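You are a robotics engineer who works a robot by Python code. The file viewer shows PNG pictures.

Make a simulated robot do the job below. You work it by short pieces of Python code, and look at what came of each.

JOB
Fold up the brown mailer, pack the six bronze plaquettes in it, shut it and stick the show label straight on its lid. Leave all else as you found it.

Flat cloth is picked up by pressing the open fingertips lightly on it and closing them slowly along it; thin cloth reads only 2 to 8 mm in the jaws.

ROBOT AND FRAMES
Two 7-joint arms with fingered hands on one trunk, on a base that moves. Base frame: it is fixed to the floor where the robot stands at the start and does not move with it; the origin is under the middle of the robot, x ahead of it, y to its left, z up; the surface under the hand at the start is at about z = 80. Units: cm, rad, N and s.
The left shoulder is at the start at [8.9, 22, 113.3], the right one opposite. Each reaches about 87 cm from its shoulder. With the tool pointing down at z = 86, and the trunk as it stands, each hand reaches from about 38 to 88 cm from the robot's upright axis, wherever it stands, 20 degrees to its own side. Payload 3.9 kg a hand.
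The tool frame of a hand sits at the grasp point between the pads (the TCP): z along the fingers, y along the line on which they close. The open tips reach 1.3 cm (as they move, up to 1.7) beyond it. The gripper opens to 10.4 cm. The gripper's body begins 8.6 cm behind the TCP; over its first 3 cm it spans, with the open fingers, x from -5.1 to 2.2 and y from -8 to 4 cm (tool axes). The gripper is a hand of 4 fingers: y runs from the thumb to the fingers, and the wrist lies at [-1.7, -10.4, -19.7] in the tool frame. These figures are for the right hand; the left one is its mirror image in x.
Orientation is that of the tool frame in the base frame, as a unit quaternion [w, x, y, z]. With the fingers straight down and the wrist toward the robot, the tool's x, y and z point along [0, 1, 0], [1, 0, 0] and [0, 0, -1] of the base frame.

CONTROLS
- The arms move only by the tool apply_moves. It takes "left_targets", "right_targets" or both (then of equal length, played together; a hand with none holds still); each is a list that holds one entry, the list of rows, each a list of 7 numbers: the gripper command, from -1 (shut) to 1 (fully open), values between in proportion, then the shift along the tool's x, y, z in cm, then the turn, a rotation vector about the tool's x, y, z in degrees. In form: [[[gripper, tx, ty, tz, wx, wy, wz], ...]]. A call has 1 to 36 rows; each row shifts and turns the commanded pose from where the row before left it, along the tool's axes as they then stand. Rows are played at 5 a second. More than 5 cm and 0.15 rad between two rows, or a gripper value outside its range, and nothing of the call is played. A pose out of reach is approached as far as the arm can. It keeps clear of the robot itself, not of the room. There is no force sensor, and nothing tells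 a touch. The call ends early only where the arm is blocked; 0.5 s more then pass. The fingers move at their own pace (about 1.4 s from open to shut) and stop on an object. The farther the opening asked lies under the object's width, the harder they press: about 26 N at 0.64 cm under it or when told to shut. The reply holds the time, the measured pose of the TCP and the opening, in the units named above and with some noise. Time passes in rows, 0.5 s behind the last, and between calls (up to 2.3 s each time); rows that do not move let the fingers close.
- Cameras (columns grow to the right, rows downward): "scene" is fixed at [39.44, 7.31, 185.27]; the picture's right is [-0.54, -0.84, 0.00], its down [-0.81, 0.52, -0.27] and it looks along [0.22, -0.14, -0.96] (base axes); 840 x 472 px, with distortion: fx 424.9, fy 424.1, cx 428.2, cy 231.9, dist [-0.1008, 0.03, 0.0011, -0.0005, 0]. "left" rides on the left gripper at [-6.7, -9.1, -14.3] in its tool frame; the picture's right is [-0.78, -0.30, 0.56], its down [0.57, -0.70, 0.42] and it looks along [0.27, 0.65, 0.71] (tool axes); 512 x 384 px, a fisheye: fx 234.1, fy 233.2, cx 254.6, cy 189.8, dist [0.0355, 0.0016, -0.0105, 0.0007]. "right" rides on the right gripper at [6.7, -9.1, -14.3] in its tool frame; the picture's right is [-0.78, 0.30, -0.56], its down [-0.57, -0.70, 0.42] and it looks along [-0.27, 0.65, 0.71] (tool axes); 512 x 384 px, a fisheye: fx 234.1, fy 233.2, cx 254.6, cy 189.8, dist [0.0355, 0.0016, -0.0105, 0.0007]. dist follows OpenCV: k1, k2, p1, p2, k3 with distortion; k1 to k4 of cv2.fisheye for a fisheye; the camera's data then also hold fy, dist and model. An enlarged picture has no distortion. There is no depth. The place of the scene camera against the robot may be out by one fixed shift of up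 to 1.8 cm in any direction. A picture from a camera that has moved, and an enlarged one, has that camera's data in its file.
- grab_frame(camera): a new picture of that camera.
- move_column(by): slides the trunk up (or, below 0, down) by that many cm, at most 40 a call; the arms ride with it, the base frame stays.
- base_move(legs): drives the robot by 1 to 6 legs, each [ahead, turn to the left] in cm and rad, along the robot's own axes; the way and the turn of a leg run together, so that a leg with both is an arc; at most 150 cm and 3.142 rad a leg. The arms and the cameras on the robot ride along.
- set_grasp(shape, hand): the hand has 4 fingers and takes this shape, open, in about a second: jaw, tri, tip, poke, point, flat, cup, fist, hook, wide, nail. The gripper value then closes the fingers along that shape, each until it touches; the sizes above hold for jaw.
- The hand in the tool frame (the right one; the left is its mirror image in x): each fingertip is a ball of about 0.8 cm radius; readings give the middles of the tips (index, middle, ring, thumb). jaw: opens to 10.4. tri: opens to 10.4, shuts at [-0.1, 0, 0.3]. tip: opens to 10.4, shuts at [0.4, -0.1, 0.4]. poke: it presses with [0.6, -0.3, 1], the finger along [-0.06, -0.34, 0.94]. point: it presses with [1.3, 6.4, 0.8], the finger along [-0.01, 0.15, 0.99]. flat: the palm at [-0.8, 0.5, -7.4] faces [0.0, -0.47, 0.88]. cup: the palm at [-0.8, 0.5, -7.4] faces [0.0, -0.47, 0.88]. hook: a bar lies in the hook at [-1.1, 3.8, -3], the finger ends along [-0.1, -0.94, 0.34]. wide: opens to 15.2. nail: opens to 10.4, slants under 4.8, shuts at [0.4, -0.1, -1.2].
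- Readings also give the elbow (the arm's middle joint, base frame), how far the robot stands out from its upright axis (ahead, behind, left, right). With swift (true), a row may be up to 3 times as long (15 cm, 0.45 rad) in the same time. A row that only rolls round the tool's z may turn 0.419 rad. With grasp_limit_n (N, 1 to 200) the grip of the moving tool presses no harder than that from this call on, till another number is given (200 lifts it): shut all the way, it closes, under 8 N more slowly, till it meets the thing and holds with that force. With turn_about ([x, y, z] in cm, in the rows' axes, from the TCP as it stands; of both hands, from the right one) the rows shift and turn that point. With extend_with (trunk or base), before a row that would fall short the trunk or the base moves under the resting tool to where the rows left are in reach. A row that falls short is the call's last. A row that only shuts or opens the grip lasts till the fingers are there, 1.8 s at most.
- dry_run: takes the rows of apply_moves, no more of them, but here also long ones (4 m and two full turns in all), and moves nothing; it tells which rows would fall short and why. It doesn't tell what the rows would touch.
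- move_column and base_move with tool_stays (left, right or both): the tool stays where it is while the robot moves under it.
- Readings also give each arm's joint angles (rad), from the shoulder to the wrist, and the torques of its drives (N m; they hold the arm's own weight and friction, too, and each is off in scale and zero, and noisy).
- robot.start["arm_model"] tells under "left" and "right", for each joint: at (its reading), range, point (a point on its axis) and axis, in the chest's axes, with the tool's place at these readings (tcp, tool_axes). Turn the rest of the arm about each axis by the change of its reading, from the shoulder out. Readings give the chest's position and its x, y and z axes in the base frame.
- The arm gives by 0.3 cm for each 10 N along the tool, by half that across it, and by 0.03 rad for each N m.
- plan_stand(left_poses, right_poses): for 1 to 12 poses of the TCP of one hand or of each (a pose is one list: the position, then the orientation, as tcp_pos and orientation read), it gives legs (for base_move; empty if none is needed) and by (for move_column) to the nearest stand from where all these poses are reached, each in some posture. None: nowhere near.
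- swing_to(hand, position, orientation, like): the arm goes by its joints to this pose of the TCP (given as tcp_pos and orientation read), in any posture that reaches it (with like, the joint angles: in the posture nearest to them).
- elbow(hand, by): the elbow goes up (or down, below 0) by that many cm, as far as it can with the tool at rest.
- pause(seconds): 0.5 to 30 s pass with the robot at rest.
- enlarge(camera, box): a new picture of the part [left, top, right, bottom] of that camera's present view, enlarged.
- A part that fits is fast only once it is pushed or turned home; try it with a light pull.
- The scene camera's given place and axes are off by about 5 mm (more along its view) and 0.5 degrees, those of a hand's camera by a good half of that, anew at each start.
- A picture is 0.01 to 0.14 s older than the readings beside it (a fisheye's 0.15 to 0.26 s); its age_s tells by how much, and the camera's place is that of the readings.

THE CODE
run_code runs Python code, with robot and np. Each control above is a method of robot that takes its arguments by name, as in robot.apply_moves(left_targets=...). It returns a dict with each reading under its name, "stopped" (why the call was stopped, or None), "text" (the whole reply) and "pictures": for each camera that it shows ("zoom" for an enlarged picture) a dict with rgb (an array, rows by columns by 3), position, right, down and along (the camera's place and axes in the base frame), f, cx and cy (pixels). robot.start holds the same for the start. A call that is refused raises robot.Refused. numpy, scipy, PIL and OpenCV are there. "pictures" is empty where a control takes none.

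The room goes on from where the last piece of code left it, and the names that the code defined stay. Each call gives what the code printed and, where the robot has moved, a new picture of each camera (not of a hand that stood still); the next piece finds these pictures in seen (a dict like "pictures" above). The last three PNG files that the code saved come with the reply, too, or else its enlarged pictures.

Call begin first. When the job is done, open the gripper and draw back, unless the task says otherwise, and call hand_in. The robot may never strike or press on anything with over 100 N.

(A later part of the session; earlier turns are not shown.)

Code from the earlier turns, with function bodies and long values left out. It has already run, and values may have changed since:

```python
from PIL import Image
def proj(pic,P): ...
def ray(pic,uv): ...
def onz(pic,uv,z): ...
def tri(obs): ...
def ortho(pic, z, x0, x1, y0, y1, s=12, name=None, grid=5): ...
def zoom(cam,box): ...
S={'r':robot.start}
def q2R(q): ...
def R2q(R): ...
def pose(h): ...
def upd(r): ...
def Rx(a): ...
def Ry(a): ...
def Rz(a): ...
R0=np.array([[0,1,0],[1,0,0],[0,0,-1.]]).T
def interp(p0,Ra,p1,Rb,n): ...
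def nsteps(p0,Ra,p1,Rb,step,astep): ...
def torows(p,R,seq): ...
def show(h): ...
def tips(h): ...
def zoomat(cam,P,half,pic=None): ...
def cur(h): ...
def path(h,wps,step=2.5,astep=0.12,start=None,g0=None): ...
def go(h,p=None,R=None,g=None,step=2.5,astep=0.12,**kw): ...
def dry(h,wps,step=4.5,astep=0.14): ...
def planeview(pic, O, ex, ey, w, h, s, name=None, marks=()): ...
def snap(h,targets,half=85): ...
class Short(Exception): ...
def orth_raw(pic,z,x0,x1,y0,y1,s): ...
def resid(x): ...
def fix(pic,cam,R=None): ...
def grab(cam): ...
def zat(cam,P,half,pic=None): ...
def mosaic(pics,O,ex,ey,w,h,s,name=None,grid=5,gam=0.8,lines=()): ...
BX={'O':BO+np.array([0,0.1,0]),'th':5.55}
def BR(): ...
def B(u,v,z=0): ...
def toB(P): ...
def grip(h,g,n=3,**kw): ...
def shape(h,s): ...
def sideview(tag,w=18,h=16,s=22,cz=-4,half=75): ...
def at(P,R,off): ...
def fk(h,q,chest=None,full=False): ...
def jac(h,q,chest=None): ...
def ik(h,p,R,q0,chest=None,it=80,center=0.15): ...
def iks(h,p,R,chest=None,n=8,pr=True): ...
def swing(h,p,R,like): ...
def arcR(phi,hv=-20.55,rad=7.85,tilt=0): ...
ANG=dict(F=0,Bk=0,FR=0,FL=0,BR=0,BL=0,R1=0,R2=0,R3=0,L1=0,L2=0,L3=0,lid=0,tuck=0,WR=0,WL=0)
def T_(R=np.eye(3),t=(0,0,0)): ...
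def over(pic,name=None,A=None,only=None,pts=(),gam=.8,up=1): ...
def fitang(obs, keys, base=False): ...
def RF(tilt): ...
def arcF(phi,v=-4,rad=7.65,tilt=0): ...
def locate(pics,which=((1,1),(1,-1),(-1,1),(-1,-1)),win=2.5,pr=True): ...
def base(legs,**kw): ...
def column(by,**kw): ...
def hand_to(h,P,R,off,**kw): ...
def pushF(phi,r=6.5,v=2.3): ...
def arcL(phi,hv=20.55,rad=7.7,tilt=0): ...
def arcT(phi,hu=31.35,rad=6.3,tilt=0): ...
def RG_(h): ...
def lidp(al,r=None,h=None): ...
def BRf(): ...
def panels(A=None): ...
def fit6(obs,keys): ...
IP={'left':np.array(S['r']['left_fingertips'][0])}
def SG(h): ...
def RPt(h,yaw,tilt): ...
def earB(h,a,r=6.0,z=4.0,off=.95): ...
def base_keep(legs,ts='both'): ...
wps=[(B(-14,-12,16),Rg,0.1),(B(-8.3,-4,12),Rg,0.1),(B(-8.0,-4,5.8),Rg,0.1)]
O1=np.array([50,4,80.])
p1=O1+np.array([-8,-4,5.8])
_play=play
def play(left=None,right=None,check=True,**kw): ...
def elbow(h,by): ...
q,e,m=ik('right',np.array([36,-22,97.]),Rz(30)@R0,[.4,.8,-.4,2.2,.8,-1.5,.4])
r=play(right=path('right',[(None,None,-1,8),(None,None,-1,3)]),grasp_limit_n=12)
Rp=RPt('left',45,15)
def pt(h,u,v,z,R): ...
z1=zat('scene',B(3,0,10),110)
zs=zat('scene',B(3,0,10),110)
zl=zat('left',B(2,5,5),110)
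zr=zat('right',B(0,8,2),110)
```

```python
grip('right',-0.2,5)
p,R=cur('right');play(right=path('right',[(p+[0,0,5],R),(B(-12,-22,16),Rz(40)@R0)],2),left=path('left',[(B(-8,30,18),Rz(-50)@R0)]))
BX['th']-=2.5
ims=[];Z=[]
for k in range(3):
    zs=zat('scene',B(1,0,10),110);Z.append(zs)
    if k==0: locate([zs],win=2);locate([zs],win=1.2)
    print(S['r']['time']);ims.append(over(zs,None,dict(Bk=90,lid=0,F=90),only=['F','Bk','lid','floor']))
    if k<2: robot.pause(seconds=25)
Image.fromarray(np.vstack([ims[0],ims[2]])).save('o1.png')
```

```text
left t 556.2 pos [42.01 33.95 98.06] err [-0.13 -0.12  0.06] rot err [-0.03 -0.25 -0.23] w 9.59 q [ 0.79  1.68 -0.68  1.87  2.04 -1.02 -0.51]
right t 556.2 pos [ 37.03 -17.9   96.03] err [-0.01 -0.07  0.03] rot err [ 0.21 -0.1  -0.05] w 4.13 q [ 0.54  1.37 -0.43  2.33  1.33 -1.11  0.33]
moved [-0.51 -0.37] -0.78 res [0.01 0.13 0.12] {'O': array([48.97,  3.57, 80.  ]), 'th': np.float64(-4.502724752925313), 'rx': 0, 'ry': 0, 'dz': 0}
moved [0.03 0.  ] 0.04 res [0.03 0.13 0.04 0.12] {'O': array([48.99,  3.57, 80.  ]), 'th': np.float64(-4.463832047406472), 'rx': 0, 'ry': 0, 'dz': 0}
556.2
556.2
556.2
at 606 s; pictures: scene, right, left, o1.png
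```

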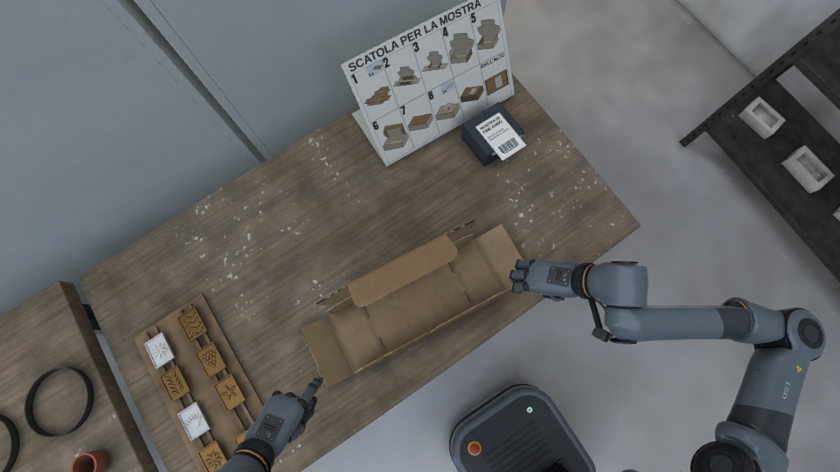

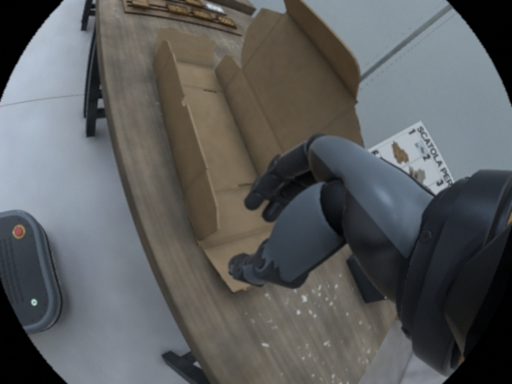

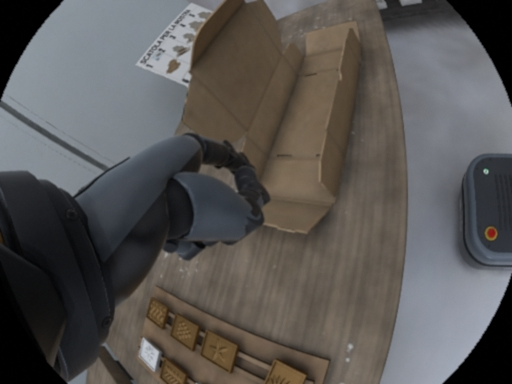

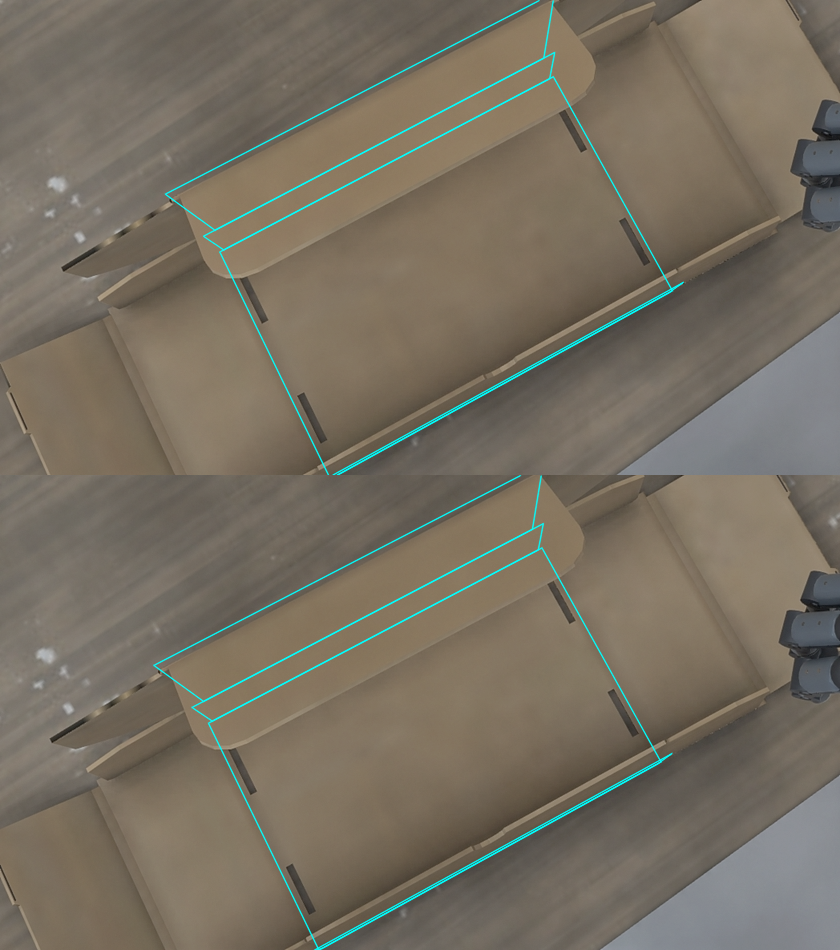

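```python
ANG.update(F=94,Bk=91.5,lid=0,BL=0)
play(right=path('right',[([36,-32,94],Rz(65)@R0,1)]),left=path('left',[([34,42,98],Rz(-65)@R0)]))
base([[11,0]])
def RJ(h,yaw=70): return BR()@Rz(-SG(h)*yaw)@Ry(-1.5)@R0
def hold(h,u,v,yaw=70,z=0.75):
    R=RJ(h,yaw);s=SG(h)
    play(**{h:path(h,[(B(u-1,s*24,9),R,1),(B(u,s*12,7),R),(B(u,v,5),R),(B(u,v,2.4),R)],2.5)},quiet=True)
    go(h,B(u,v,z),step=.6);print(toB(tips(h)))
hold('right',-0.5,-1.5)
```

```text
left t 607.8 pos [33.98 41.77 98.06] err [-0.02 -0.23  0.06] rot err [ 0.27 -0.17 -0.04] w 9.59 q [ 0.62  1.95 -0.65  1.79  2.49 -1.15 -1.13]
right t 607.8 pos [ 36.03 -32.12  94.06] err [ 0.03 -0.12  0.06] rot err [ 0.09 -0.14 -0.29] w 9.68 q [ 0.22  1.48 -0.07  2.    1.95 -1.21 -0.68]
base [-2.62, -0.09, -0.001] None []
right t 615.2 pos [48.39  2.12 81.36] err [0.02 0.01 0.61] rot err [ 0.28 -0.44 -0.14] w 10.27 q [ 0.7   0.71 -0.93  2.    0.95 -1.04  0.06]
[[ 0.38  4.25  1.3 ]
 [ 2.59  3.78  1.14]
 [ 4.88  2.96  1.55]
 [-2.68 -7.15  1.1 ]]
at 615 s; pictures: scene, right, left
```

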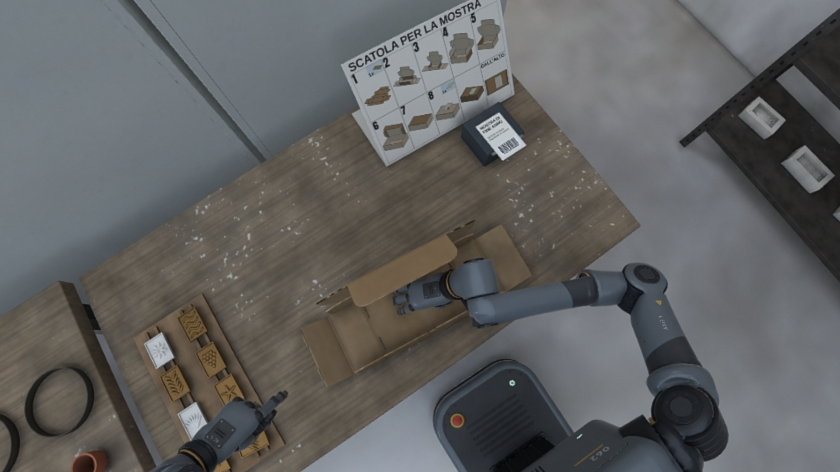

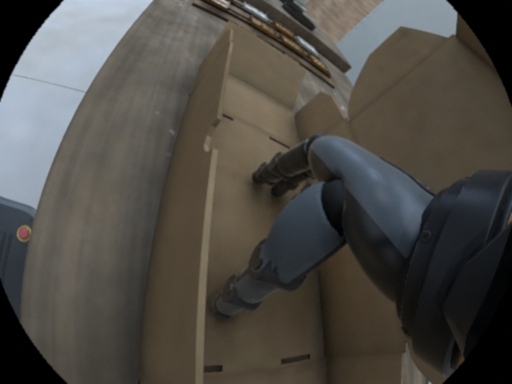

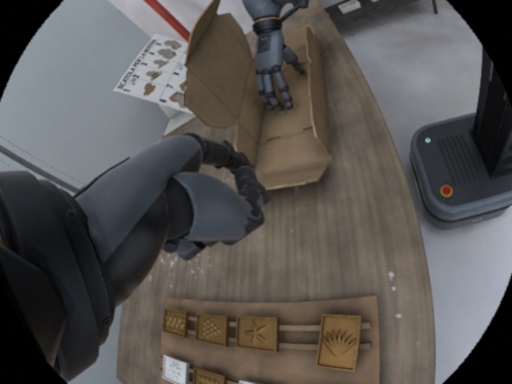

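```python
Rf=RPt('left',85,8);Rb=RPt('left',45,10)
play(left=path('left',[pt('left',-4,24,13,Rf),pt('left',-5,13,9,Rf),pt('left',-5.5,10.5,6.5,Rf)],2.5),quiet=True)
play(left=path('left',[pt('left',-8.2,10.5,6.4,Rf)],.4));robot.pause(seconds=1.5)
play(left=path('left',[pt('left',-5,10.5,6.6,Rf),pt('left',-1,12,8,RPt('left',65,10)),pt('left',5.5,10.5,7,Rb)],1),quiet=True)
play(left=path('left',[pt('left',8.35,10.5,6.8,Rb)],.4));robot.pause(seconds=1.5)
play(left=path('left',[pt('left',4,11,7.5,Rb),pt('left',-1,24,12,RPt('left',80,8))],1.2))
zs=zat('scene',B(1,4,8),90);zl=zat('left',B(0,8,4),90)
locate([zs,zl],win=1.2)
over(zs,'o1.png',dict(Bk=88,F=88),only=['F','Bk','lid','floor']);over(zl,'o2.png',dict(Bk=88,F=88),only=['F','Bk','lid','floor']);
```

```text
left t 621.0 pos [43.15 21.   85.6 ] err [0.21 0.11 0.08] rot err [-0.02  0.06  0.26] w 0.02 q [ 0.62  1.52 -0.75  2.07  2.2  -0.98 -1.12]
left t 628.4 pos [55.17 19.11 85.72] err [0.01 0.14 0.02] rot err [-0.21  0.17 -0.27] w 9.61 q [ 0.78  1.39 -0.99  2.01  1.51 -0.55 -0.12]
left t 634.4 pos [50.76 34.11 91.13] err [0.13 0.23 0.01] rot err [-0.38 -0.08  0.1 ] w 0.02 q [ 0.73  1.47 -0.7   1.57  2.32 -1.31 -1.31]
moved [-0.08  0.01] 0.18 res [0.16 0.16 0.59 0.26] {'O': array([48.92,  3.58, 80.  ]), 'th': np.float64(-4.284222041659393), 'rx': 0, 'ry': 0, 'dz': 0}
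at 635 s; pictures: scene, right, left, o1.png, o2.png
```

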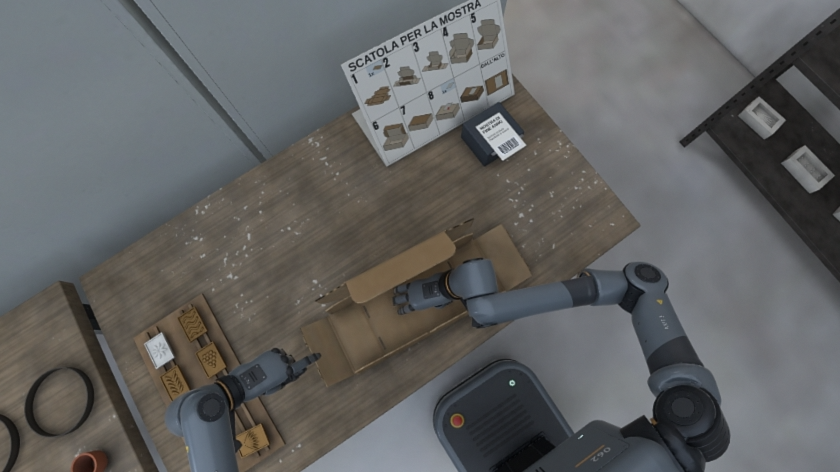

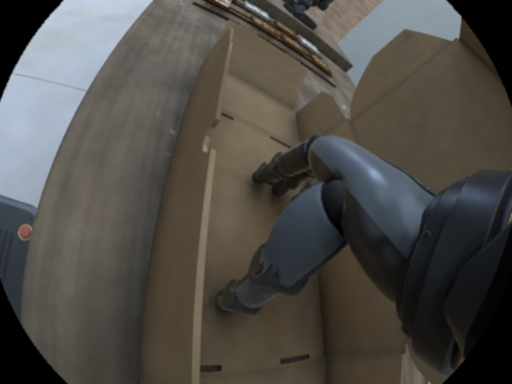

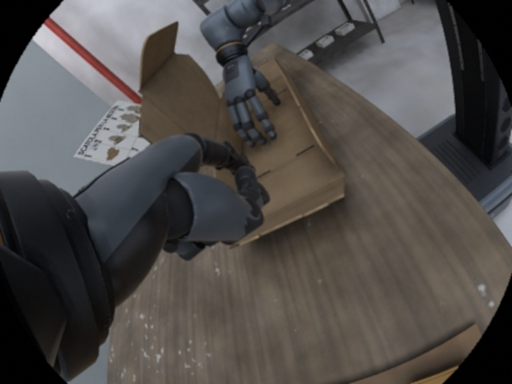

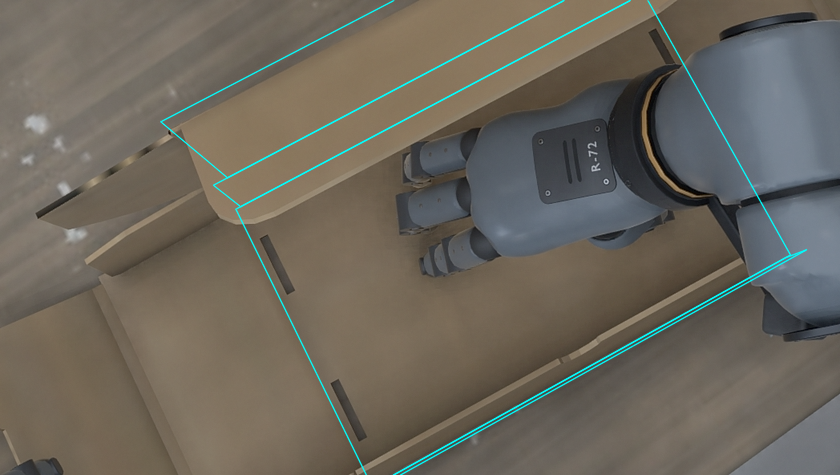

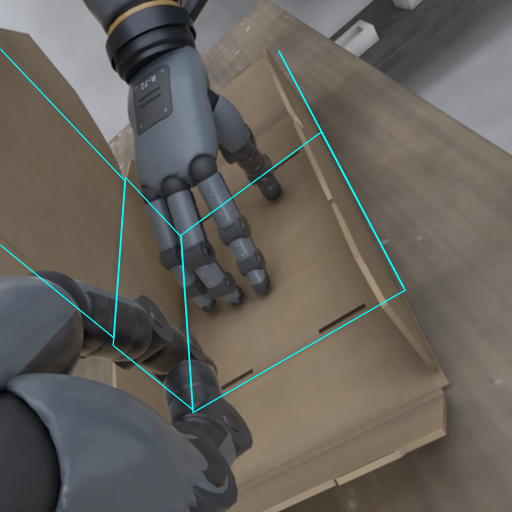

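```python
def fout(a,r=6.3,v=10.5):
    t=np.radians(a);return pt('left',-8-r*np.cos(t)+.92*np.sin(t),v,.1+r*np.sin(t)+.92*np.cos(t),Rf)
def topview(pics,name='o1.png',z=7.85,w=44,h=22,s=24,c=(0,0)):
    ims=[]
    L=[[B(-8,-12.07,z),B(-8,12.07,z),B(8,12.07,z),B(8,-12.07,z),B(-8,-12.07,z)]]
    for p in pics: ims.append(mosaic([p],B(c[0],c[1],z),-BR()[:,1],BR()[:,0],w,h,s,grid=2,lines=L))
    Image.fromarray(np.vstack(ims)).save(name)
play(left=path('left',[pt('left',-5,13,9,Rf),pt('left',-5.5,10.5,6.5,Rf)],2.5),quiet=True)
play(left=path('left',[fout(a) for a in range(94,61,-4)]));robot.pause(seconds=2)
play(left=path('left',[fout(a) for a in range(66,104,6)]+[pt('left',-3,24,12,RPt('left',80,8))],1.5))
robot.pause(seconds=2)
zs=zat('scene',B(0,4,8),100);zl=zat('left',B(-2,8,4),100);zr=zat('right',B(-6,8,6),100)
topview([zs,zl,zr],w=30,h=20,s=22,c=(0,7))
```

```text
left t 641.9 pos [41.05 21.2  85.14] err [ 0.16  0.17 -0.07] rot err [ 0.2  -0.07  0.16] w 9.62 q [ 0.59  1.58 -0.78  2.13  2.23 -0.91 -1.15]
left t 649.2 pos [48.56 34.   91.09] err [ 0.1  -0.05 -0.03] rot err [ 0.07  0.04 -0.31] w 0.01 q [ 0.67  1.55 -0.68  1.67  2.37 -1.27 -1.32]
at 653 s; pictures: scene, left, o1.png
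```

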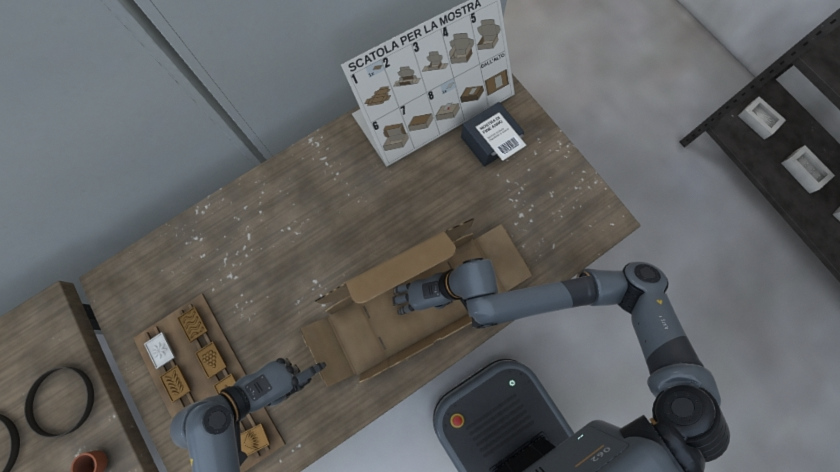

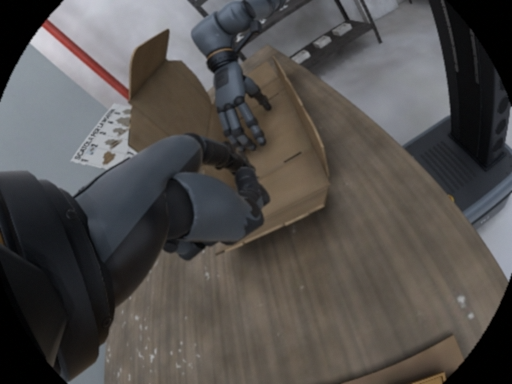

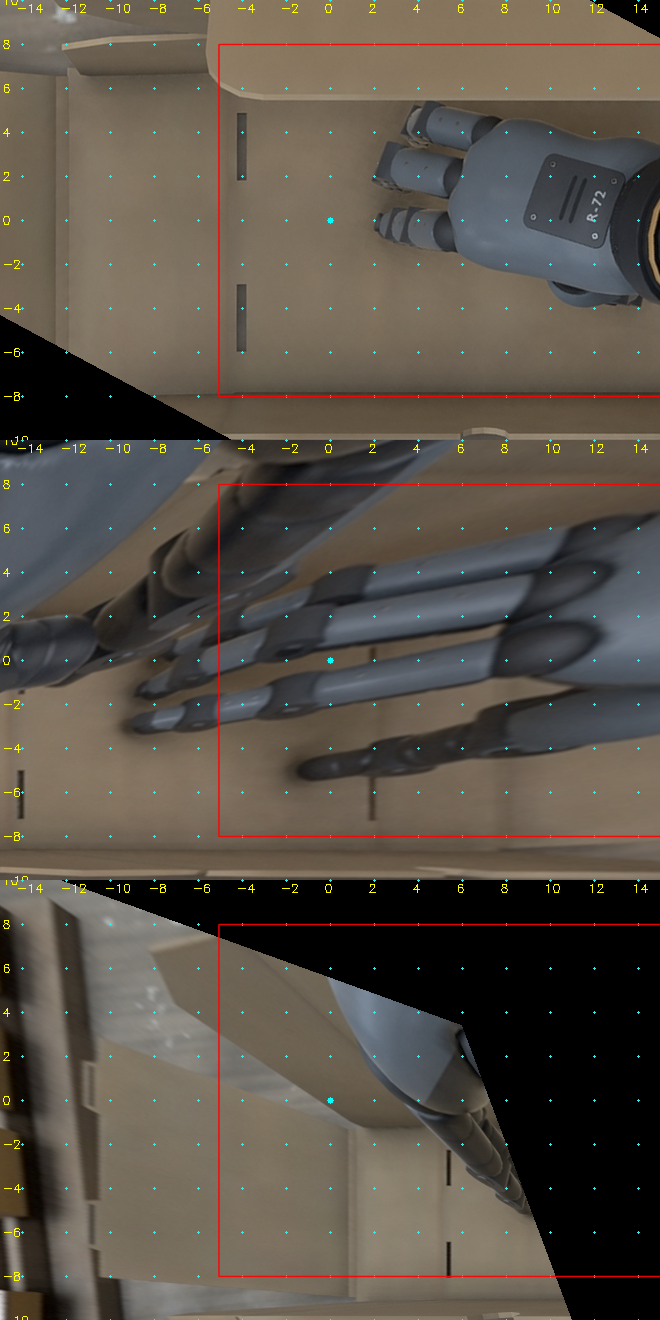

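```python
Rf2=RPt('left',55,8)
def fin(a,r=6.0,v=10.5):
    t=np.radians(a);return pt('left',-8-r*np.cos(t)-.95*np.sin(t),v,.1+r*np.sin(t)-.95*np.cos(t),Rf2)
p,R=fin(68)
play(left=path('left',[(p+[-1,6,8],R),(p+[-.5,0,3],R),(p,R)],2.5),quiet=True)
play(left=path('left',[fin(a) for a in list(range(72,101,4))+[101]]));robot.pause(seconds=2)
z0=zat('scene',B(-2,4,8),100)
play(left=path('left',[fin(a) for a in range(96,70,-6)],1.5))
robot.pause(seconds=2)
zs=zat('scene',B(-2,4,8),100)
topview([z0,zs],w=30,h=10,s=28,c=(-7,3))
```

```text
left t 660.5 pos [39.89 20.57 85.23] err [-0.05 -0.1  -0.06] rot err [ 0.14  0.08 -0.28] w 9.62 q [-0.89  2.14  0.55  2.32  2.29 -0.23 -0.74]
left t 664.8 pos [37.03 20.83 84.71] err [ 0.05 -0.07  0.08] rot err [ 0.16 -0.03 -0.13] w 9.62 q [-0.59  2.08  0.2   2.45  2.1  -0.18 -0.63]
at 668 s; pictures: scene, left, o1.png
```

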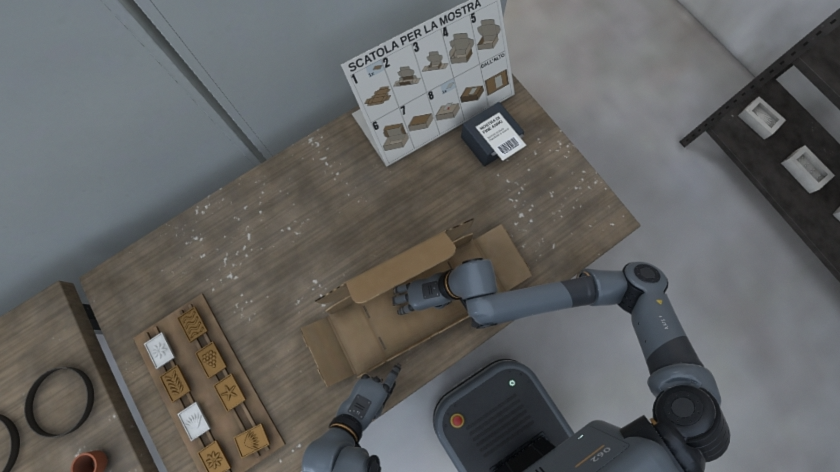

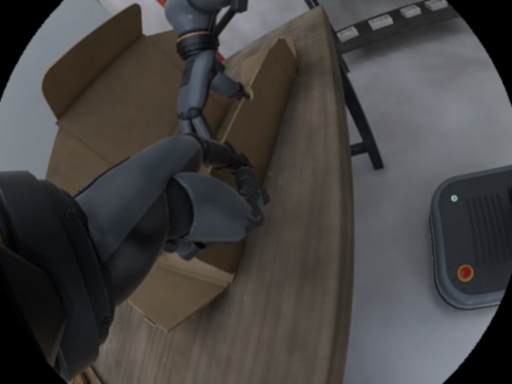

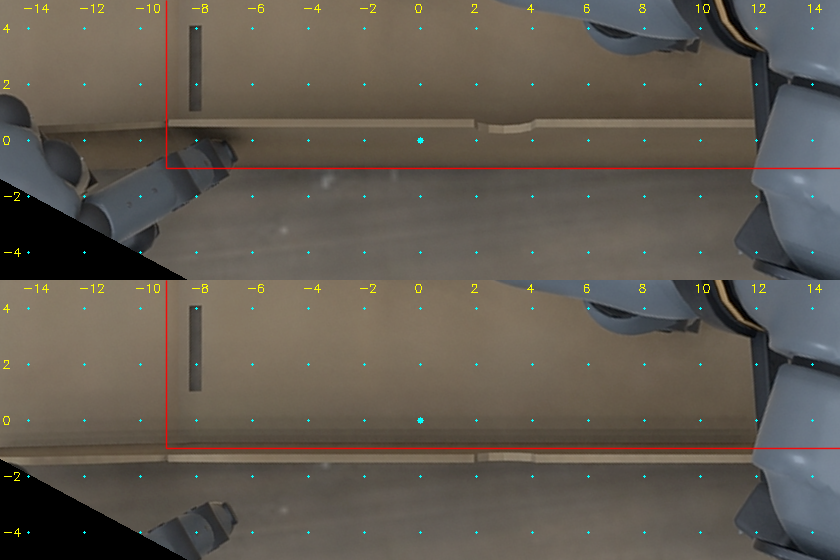

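```python
ANG.update(F=87.5,Bk=88.5,lid=1)
p,R=cur('left');play(left=path('left',[(p+[0,3,7],R),(B(2,32,13),RPt('left',80,8))]))
elbow('left',-10)
p,R=earB('left',-10,6.2)
play(left=path('left',[(p+BR()@[0,7,9],R),(p+BR()@[0,4,3],R),(p,R)]))
r=play(left=path('left',[earB('left',a) for a in range(-4,51,6)]));print(np.array(r['left_joint torques']))
z0=zat('scene',B(2,10,8),80)
topview([z0],w=26,h=20,s=28,c=(2,10),z=7.3)
```

```text
left t 672.6 pos [53.41 35.27 92.79] err [ 0.11 -0.08 -0.21] rot err [ 0.08 -0.06 -0.08] w 9.62 q [ 0.7   1.3  -0.47  1.44  2.14 -1.49 -1.24]
left elbow [20.59, 42.59, 99.88] [ 0.55  0.87  0.08  1.46  1.65 -1.85 -1.11] None
left t 676.8 pos [62.17 26.74 82.91] err [ 0.09 -0.15 -0.21] rot err [0.31 0.05 0.26] w 9.62 q [ 0.92  0.63 -0.29  0.84  1.53 -1.7  -1.49]
left t 679.6 pos [55.49 26.41 83.06] err [ 0.22  0.26 -0.06] rot err [ 0.09 -0.48  0.52] w 9.62 q [ 0.54  0.77 -0.18  1.45  1.59 -1.59 -1.18]
[15.05  9.08  5.07  8.06  1.51 -1.23  0.2 ]
at 680 s; pictures: scene, left, o1.png
```

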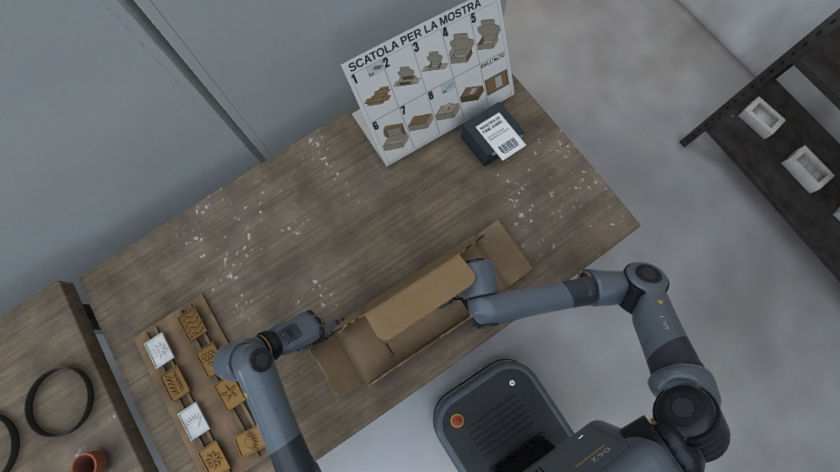

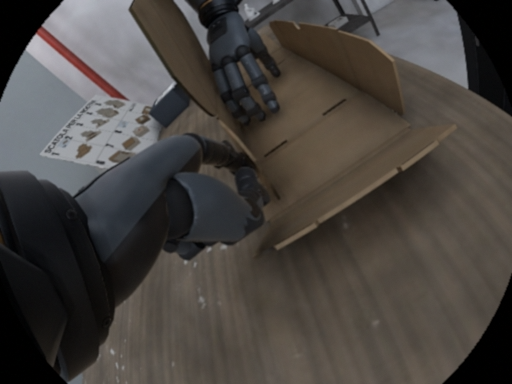

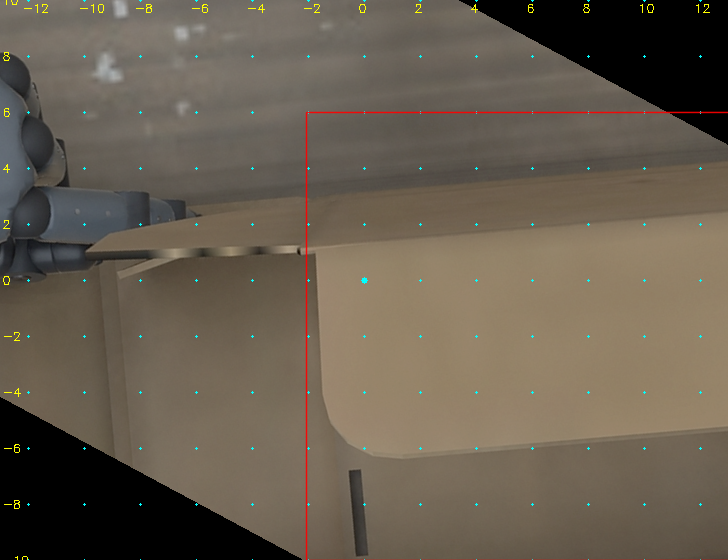

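```python
za=fix(zoom('left',[215,130,315,230]),'left')
zb=zat('right',B(4,16,3),50)
play(left=path('left',[earB('left',a) for a in range(44,-11,-6)]))
p,R=cur('left');play(left=path('left',[(p+[0,5,3],R),(p+[-3,10,9],R),(B(-2,34,13),RPt('left',80,8))]))
zs=zat('scene',B(0,4,8),110);zl=zat('left',B(2,10,4),100)
BX['th']+=7;locate([zs,zl],win=3);locate([zs,zl],win=1.2)
Image.fromarray(np.hstack([za['rgb'],zb['rgb']])).save('o1.png');over(zs,'o2.png');over(zl,'o3.png');
```

```text
left t 685.6 pos [62.02 26.76 83.21] err [-0.01  0.07  0.09] rot err [-0.25  0.16 -0.09] w 9.62 q [ 0.93  0.64 -0.3   0.83  1.55 -1.7  -1.5 ]
left t 688.6 pos [49.51 37.59 92.87] err [ 0.05 -0.05 -0.13] rot err [-0.16  0.04 -0.09] w 9.62 q [ 0.4   1.12  0.02  1.56  1.92 -1.71 -1.15]
moved [-0.86 -0.49] -1.67 res [0.18 0.12 0.07] {'O': array([48.08,  3.05, 80.  ]), 'th': np.float64(1.0458201084664345), 'rx': 0, 'ry': 0, 'dz': 0}
moved [-0.05 -0.01] -0.17 res [0.19 0.12 0.07] {'O': array([48.03,  3.04, 80.  ]), 'th': np.float64(0.8787774927855376), 'rx': 0, 'ry': 0, 'dz': 0}
at 690 s; pictures: scene, left, o1.png, o2.png, o3.png
```

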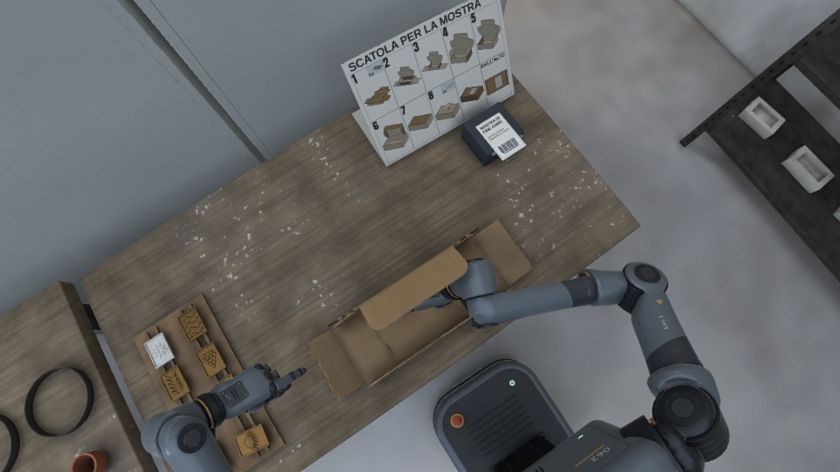

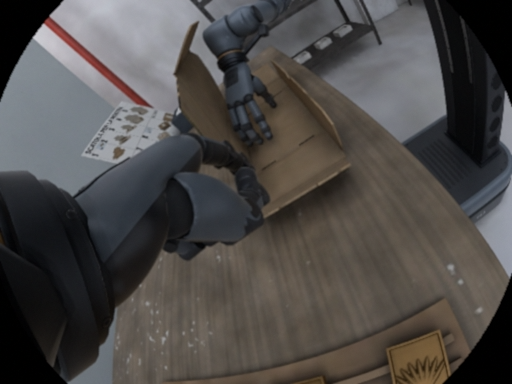

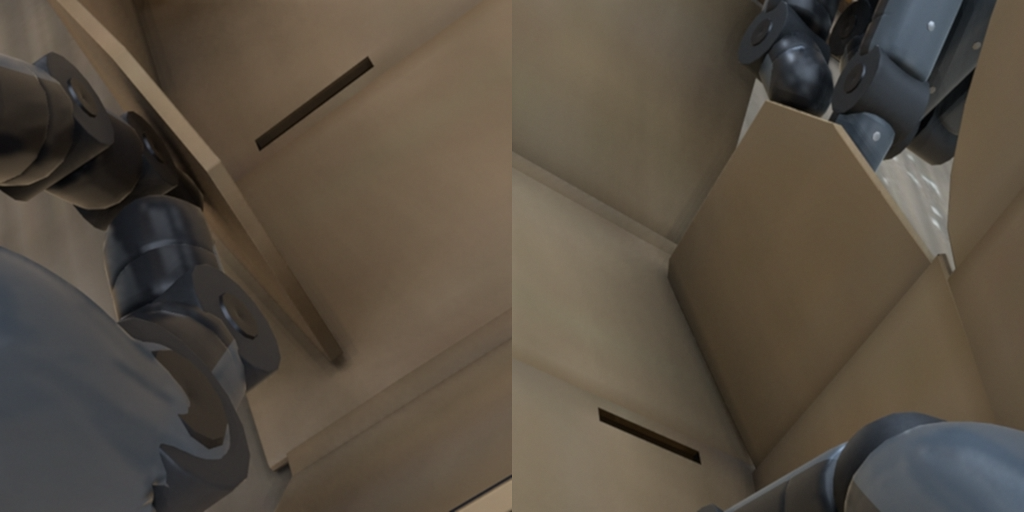

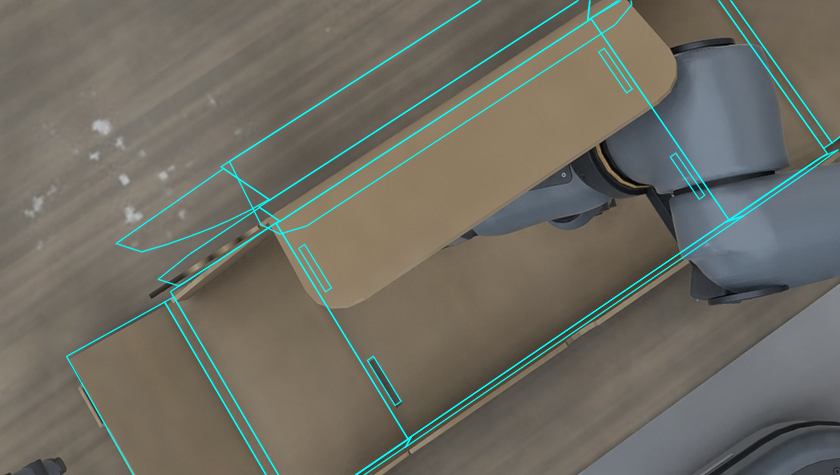

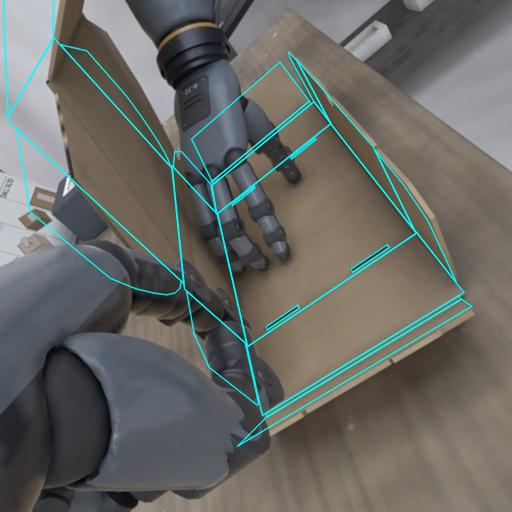

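```python
Rb=RPt('left',50,10)
play(left=path('left',[pt('left',-1,22,11,RPt('left',75,8)),pt('left',1,13,8,Rb),pt('left',4.5,10.5,7,Rb)],2),quiet=True)
play(left=path('left',[pt('left',8.7,10.5,6.8,Rb)],.4));robot.pause(seconds=2)
play(left=path('left',[pt('left',4,11,7.5,Rb),pt('left',-1,24,12,RPt('left',80,8)),(B(-2,36,13),None)],1.5))
p,R=cur('right')
play(right=path('right',[(p+[0,0,1.8],R)],.4)+path('right',[(B(-1,-2,3.5),R,0.2),(B(-.7,-2,3.5),RJ('right',0),0.2),(B(-.5,-2,3.0),None,1,4),(None,None,1,3)],1.5,.1,start=(p+[0,0,1.8],R)))
zs=zat('scene',B(0,4,8),110);zl=zat('left',B(2,8,4),100)
locate([zs,zl],win=1.5);print(S['r']['right_fingertips'])
topview([zs,zl],w=40,h=22,s=22,c=(0,3))
```

```text
left t 698.1 pos [53.57 19.27 85.49] err [ 0.01  0.04 -0.21] rot err [-0.15 -0.02 -0.23] w 9.62 q [ 0.27  0.94 -0.31  2.04  1.2  -1.02 -0.23]
left t 704.9 pos [45.59 38.97 92.89] err [ 0.11 -0.03 -0.11] rot err [-0.06 -0.05 -0.06] w 0.0 q [ 0.15  1.19  0.18  1.72  1.96 -1.62 -1.09]
right t 710.5 pos [47.59  0.87 83.02] err [ 0.03 -0.16  0.02] rot err [-0.09 -0.36  0.09] w 9.53 q [ 0.58  0.45 -1.02  2.04  0.1  -1.64  1.21]
moved [-0.1  -0.09] 0.39 res [0.09 0.12 0.14 0.16 0.43 0.45 0.28] {'O': array([47.94,  2.95, 80.  ]), 'th': np.float64(1.2699023137181764), 'rx': 0, 'ry': 0, 'dz': 0}
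[[1.21, 5.81, 0.28], [-1.02, 5.97, 0.4], [-3.5, 5.92, 0.12], [-0.15, -5.99, 0.07]]
at 712 s; pictures: scene, right, left, o1.png
```

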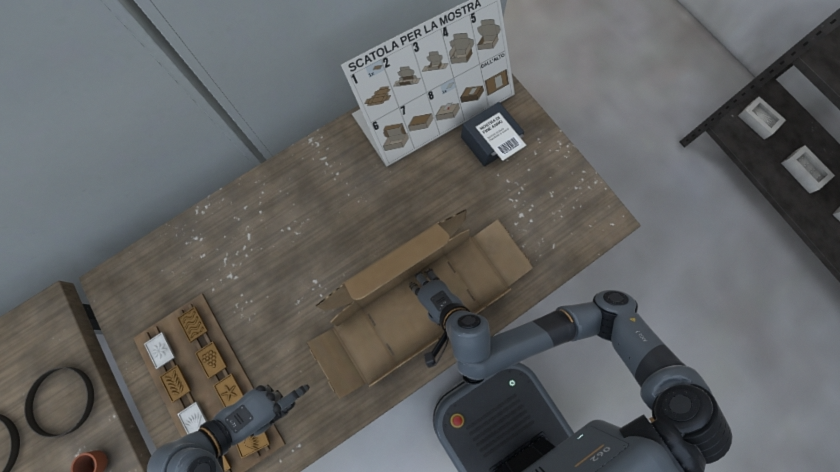

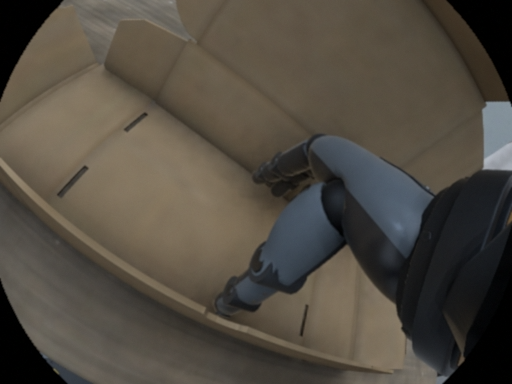

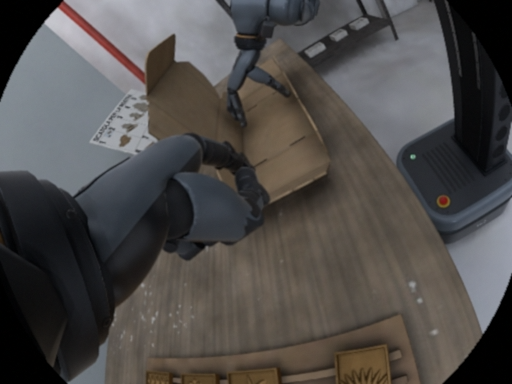

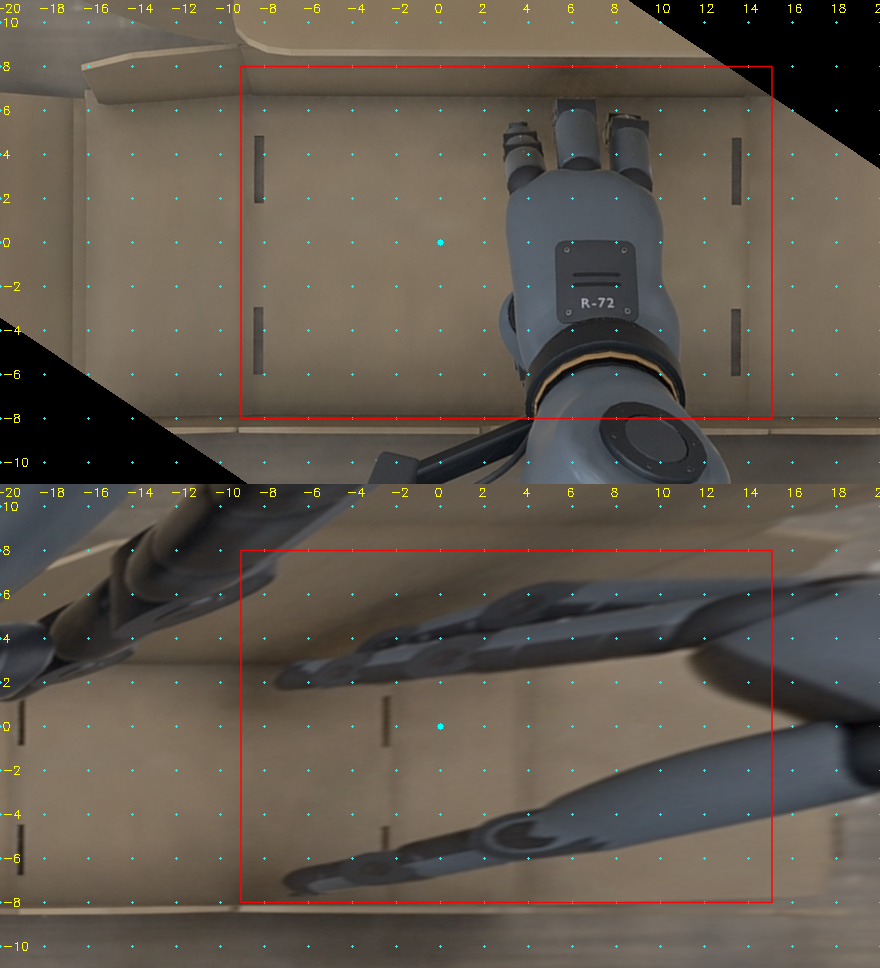

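```python
locate([zs],win=1.2)
ANG.update(Bk=85,F=87,BL=8)
go('right',B(.6,-2,2.4),RJ('right',0),quiet=True);go('right',B(.6,-2,.75),step=.6);print(toB(tips('right')))
def earB(h,a,r=6.2,z=3.0,off=.95):
    s=SG(h);t=np.radians(a)
    R=BR()@Ry(15*np.clip(1-a/70,0,1))@Rz(-s*(90-np.clip((a-30)/3,0,28)))@R0
    return at(B(8.2-r*np.sin(t)+off*np.cos(t),s*(12.07+r*np.cos(t)+off*np.sin(t)),z),R,IP[h]),R
p,R=earB('left',-8,6.2)
play(left=path('left',[(p+BR()@[0,7,9],R),(p+BR()@[0,4,3],R),(p,R)]))
for ph in [(-2,4,10,16,22),(28,34,40,46)]:
    r=play(left=path('left',[earB('left',a) for a in ph]));print(np.array(r['left_joint torques']))
over(zat('right',B(4,15,3),80),'o1.png',dict(BL=46,Bk=88),only=['BL','Bk']);
```

```text
moved [-0.04  0.1 ] -0.2 res [0.01 0.03 0.01 0.02] {'O': array([47.9 ,  3.05, 80.  ]), 'th': np.float64(1.068694686422563), 'rx': 0, 'ry': 0, 'dz': 0}
right t 715.5 pos [48.58  0.96 81.26] err [ 0.05 -0.1   0.51] rot err [-0.09 -0.69 -0.1 ] w 9.52 q [ 0.58  0.44 -1.02  2.    0.09 -1.6   1.21]
[[ 6.46 -0.9   1.2 ]
 [ 6.62 -3.13  1.09]
 [ 6.56 -5.61  1.37]
 [-5.34 -2.24  0.96]]
left t 718.6 pos [58.99 27.6  82.5 ] err [ 0.23 -0.   -0.14] rot err [ 0.12  0.29 -0.16] w 0.0 q [ 0.98  0.67 -0.46  0.82  1.58 -1.79 -1.25]
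left t 720.4 pos [55.54 27.69 82.56] err [-0.    0.05 -0.19] rot err [0.23 0.04 0.18] w 0.0 q [ 0.75  0.82 -0.42  1.26  1.65 -1.7  -1.12]
[17.61 13.3   7.36  6.22  0.37 -0.25  0.26]
left t 721.9 pos [52.75 26.62 82.85] err [ 0.11  0.05 -0.07] rot err [0.14 0.37 0.25] w 9.61 q [ 0.54  0.92 -0.34  1.59  1.63 -1.55 -0.97]
[15.32 12.52  8.51  5.73  0.36  0.01  0.21]
at 722 s; pictures: scene, right, left, o1.png
```

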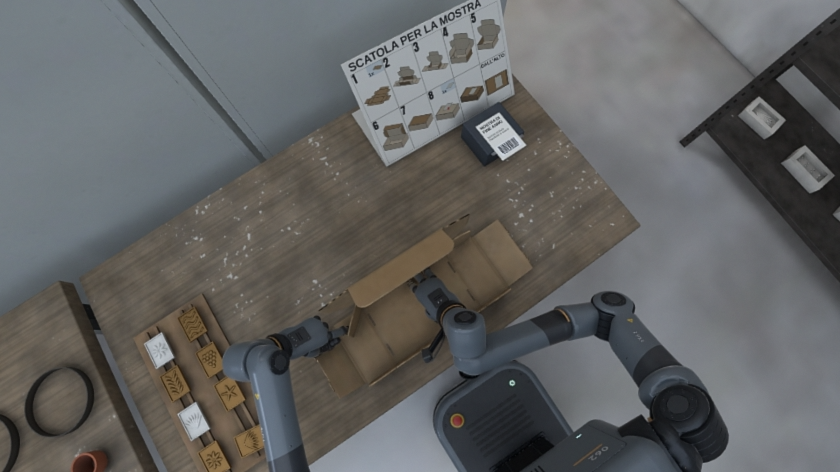

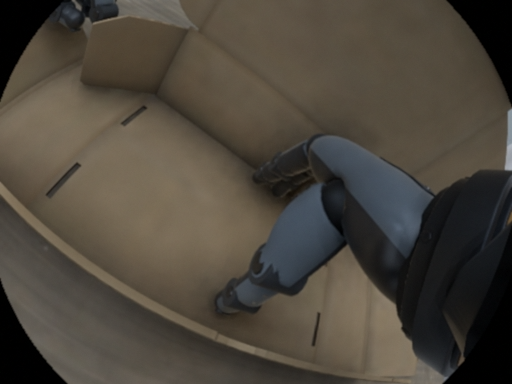

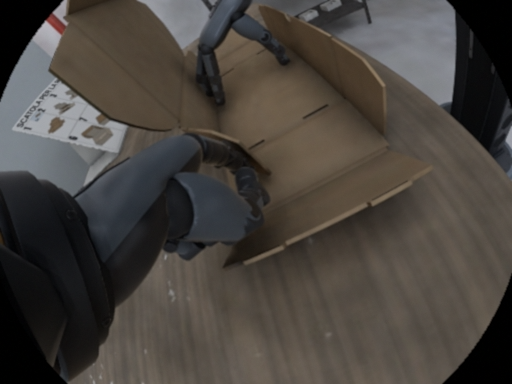

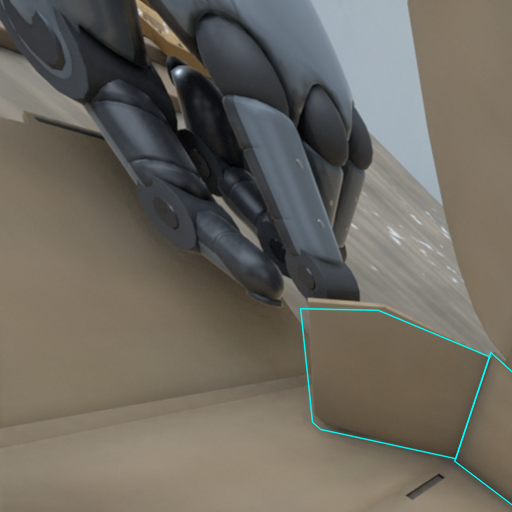

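```python
r=play(left=path('left',[earB('left',a,r=5.8) for a in list(range(52,108,6))+[108]]));print(np.array(r['left_joint torques']))
robot.pause(seconds=2)
z0=zat('scene',B(2,10,7),80)
play(left=path('left',[earB('left',a,r=5.8) for a in range(100,55,-8)]))
robot.pause(seconds=2)
zs=zat('scene',B(2,10,7),80);zr=zat('right',B(4,13,3),80)
topview([z0,zs],w=24,h=14,s=30,c=(3,12),z=7.0)
over(zr,'o2.png',dict(BL=85,Bk=88),only=['BL','Bk']);
```

```text
left t 727.1 pos [48.43 20.48 82.86] err [-0.01  0.   -0.13] rot err [ 0.11  0.03 -0.25] w 0.0 q [ 0.26  0.97 -0.3   2.08  1.32 -1.24 -0.43]
[11.65 10.31  8.31  6.25 -0.06  0.84  0.23]
left t 731.7 pos [51.47 25.24 82.73] err [ 0.08 -0.08 -0.25] rot err [-0.05  0.04  0.18] w 0.0 q [ 0.43  0.96 -0.3   1.76  1.58 -1.44 -0.86]
at 735 s; pictures: scene, left, o1.png, o2.png
```

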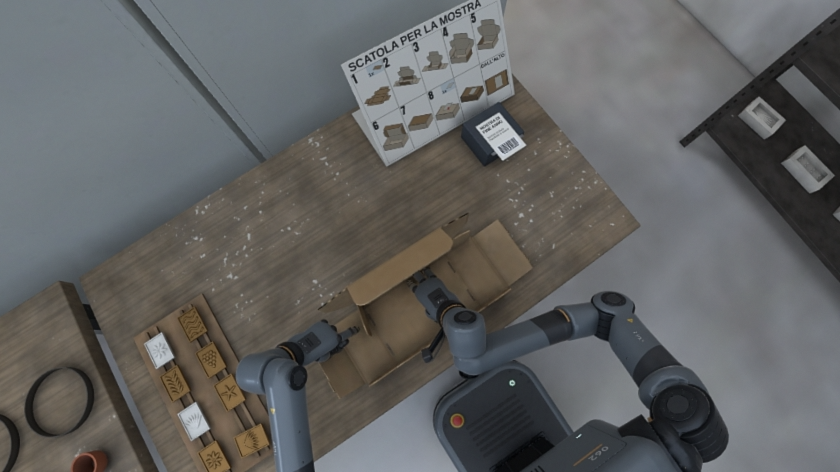

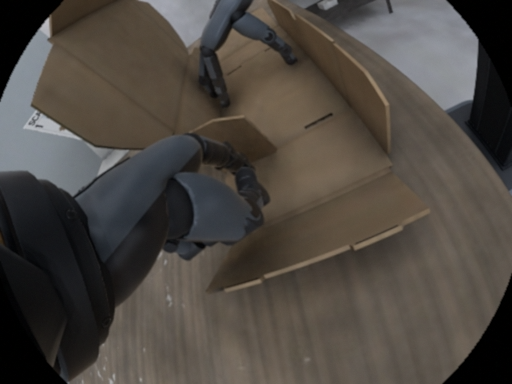

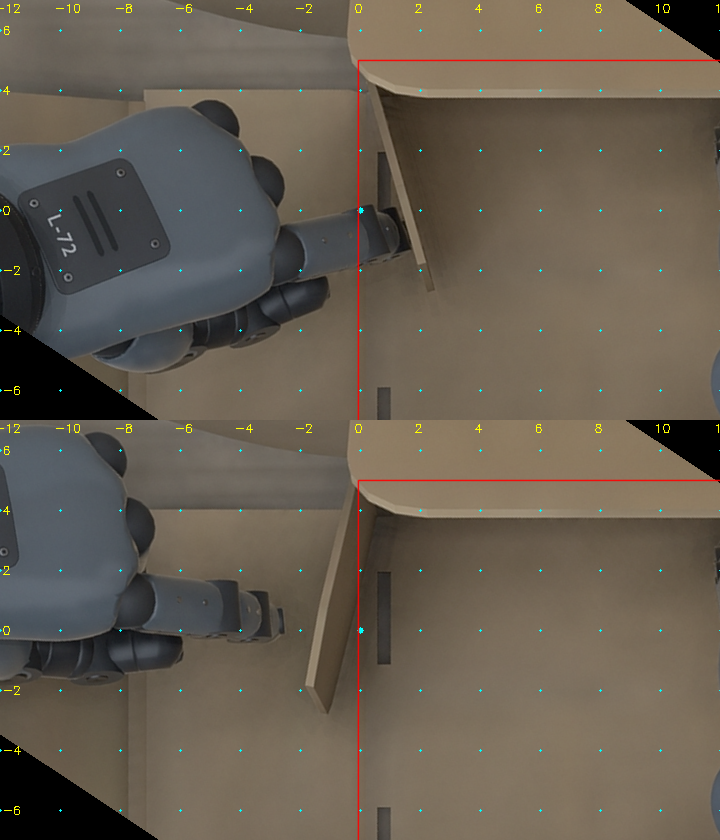

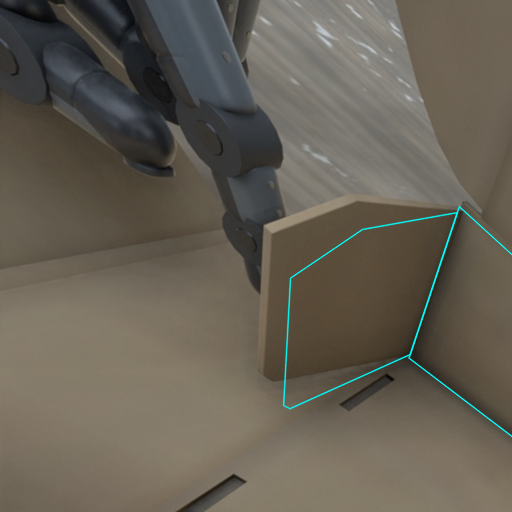

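```python
r=play(left=path('left',[earB('left',a,r=5.8) for a in list(range(68,119,7))+[119]]))
robot.pause(seconds=2)
play(left=path('left',[earB('left',a,r=5.8) for a in range(112,65,-8)]),quiet=True)
p,R=cur('left');play(left=path('left',[(p+[0,3,4],R),(p+[-3,8,9],R)]),quiet=True)
p,R=cur('right');play(right=path('right',[(p+[0,0,1.6],R)],.4)+path('right',[(B(-1.25,-2,2.4),R)],.6,start=(p+[0,0,1.6],R)),quiet=True)
zs=zat('scene',B(0,4,7),100);locate([zs],win=1.2)
go('right',B(-1.25,-2,.75),RJ('right',0),step=.6);print(toB(tips('right')))
zs=zat('scene',B(0,4,7),100)
topview([zs],w=36,h=22,s=26,c=(0,6),z=7.5)
```

```text
left t 739.5 pos [48.5  19.43 82.92] err [-0.03  0.1  -0.07] rot err [0.08 0.14 0.  ] w 9.6 q [ 0.27  0.96 -0.33  2.1   1.27 -1.23 -0.35]
moved [-0.3   0.02] -0.22 res [0.02 0.01 0.01] {'O': array([47.6 ,  3.06, 80.  ]), 'th': np.float64(0.8522251116608864), 'rx': 0, 'ry': 0, 'dz': 0}
right t 748.7 pos [46.46  0.99 81.35] err [ 0.08 -0.05  0.6 ] rot err [-0.01 -0.28  0.12] w 10.25 q [ 0.54  0.45 -1.03  2.06  0.06 -1.64  1.22]
[[ 4.64 -0.83  1.25]
 [ 4.77 -3.14  1.14]
 [ 4.76 -5.54  1.42]
 [-7.16 -2.15  1.02]]
at 749 s; pictures: scene, right, left, o1.png
```

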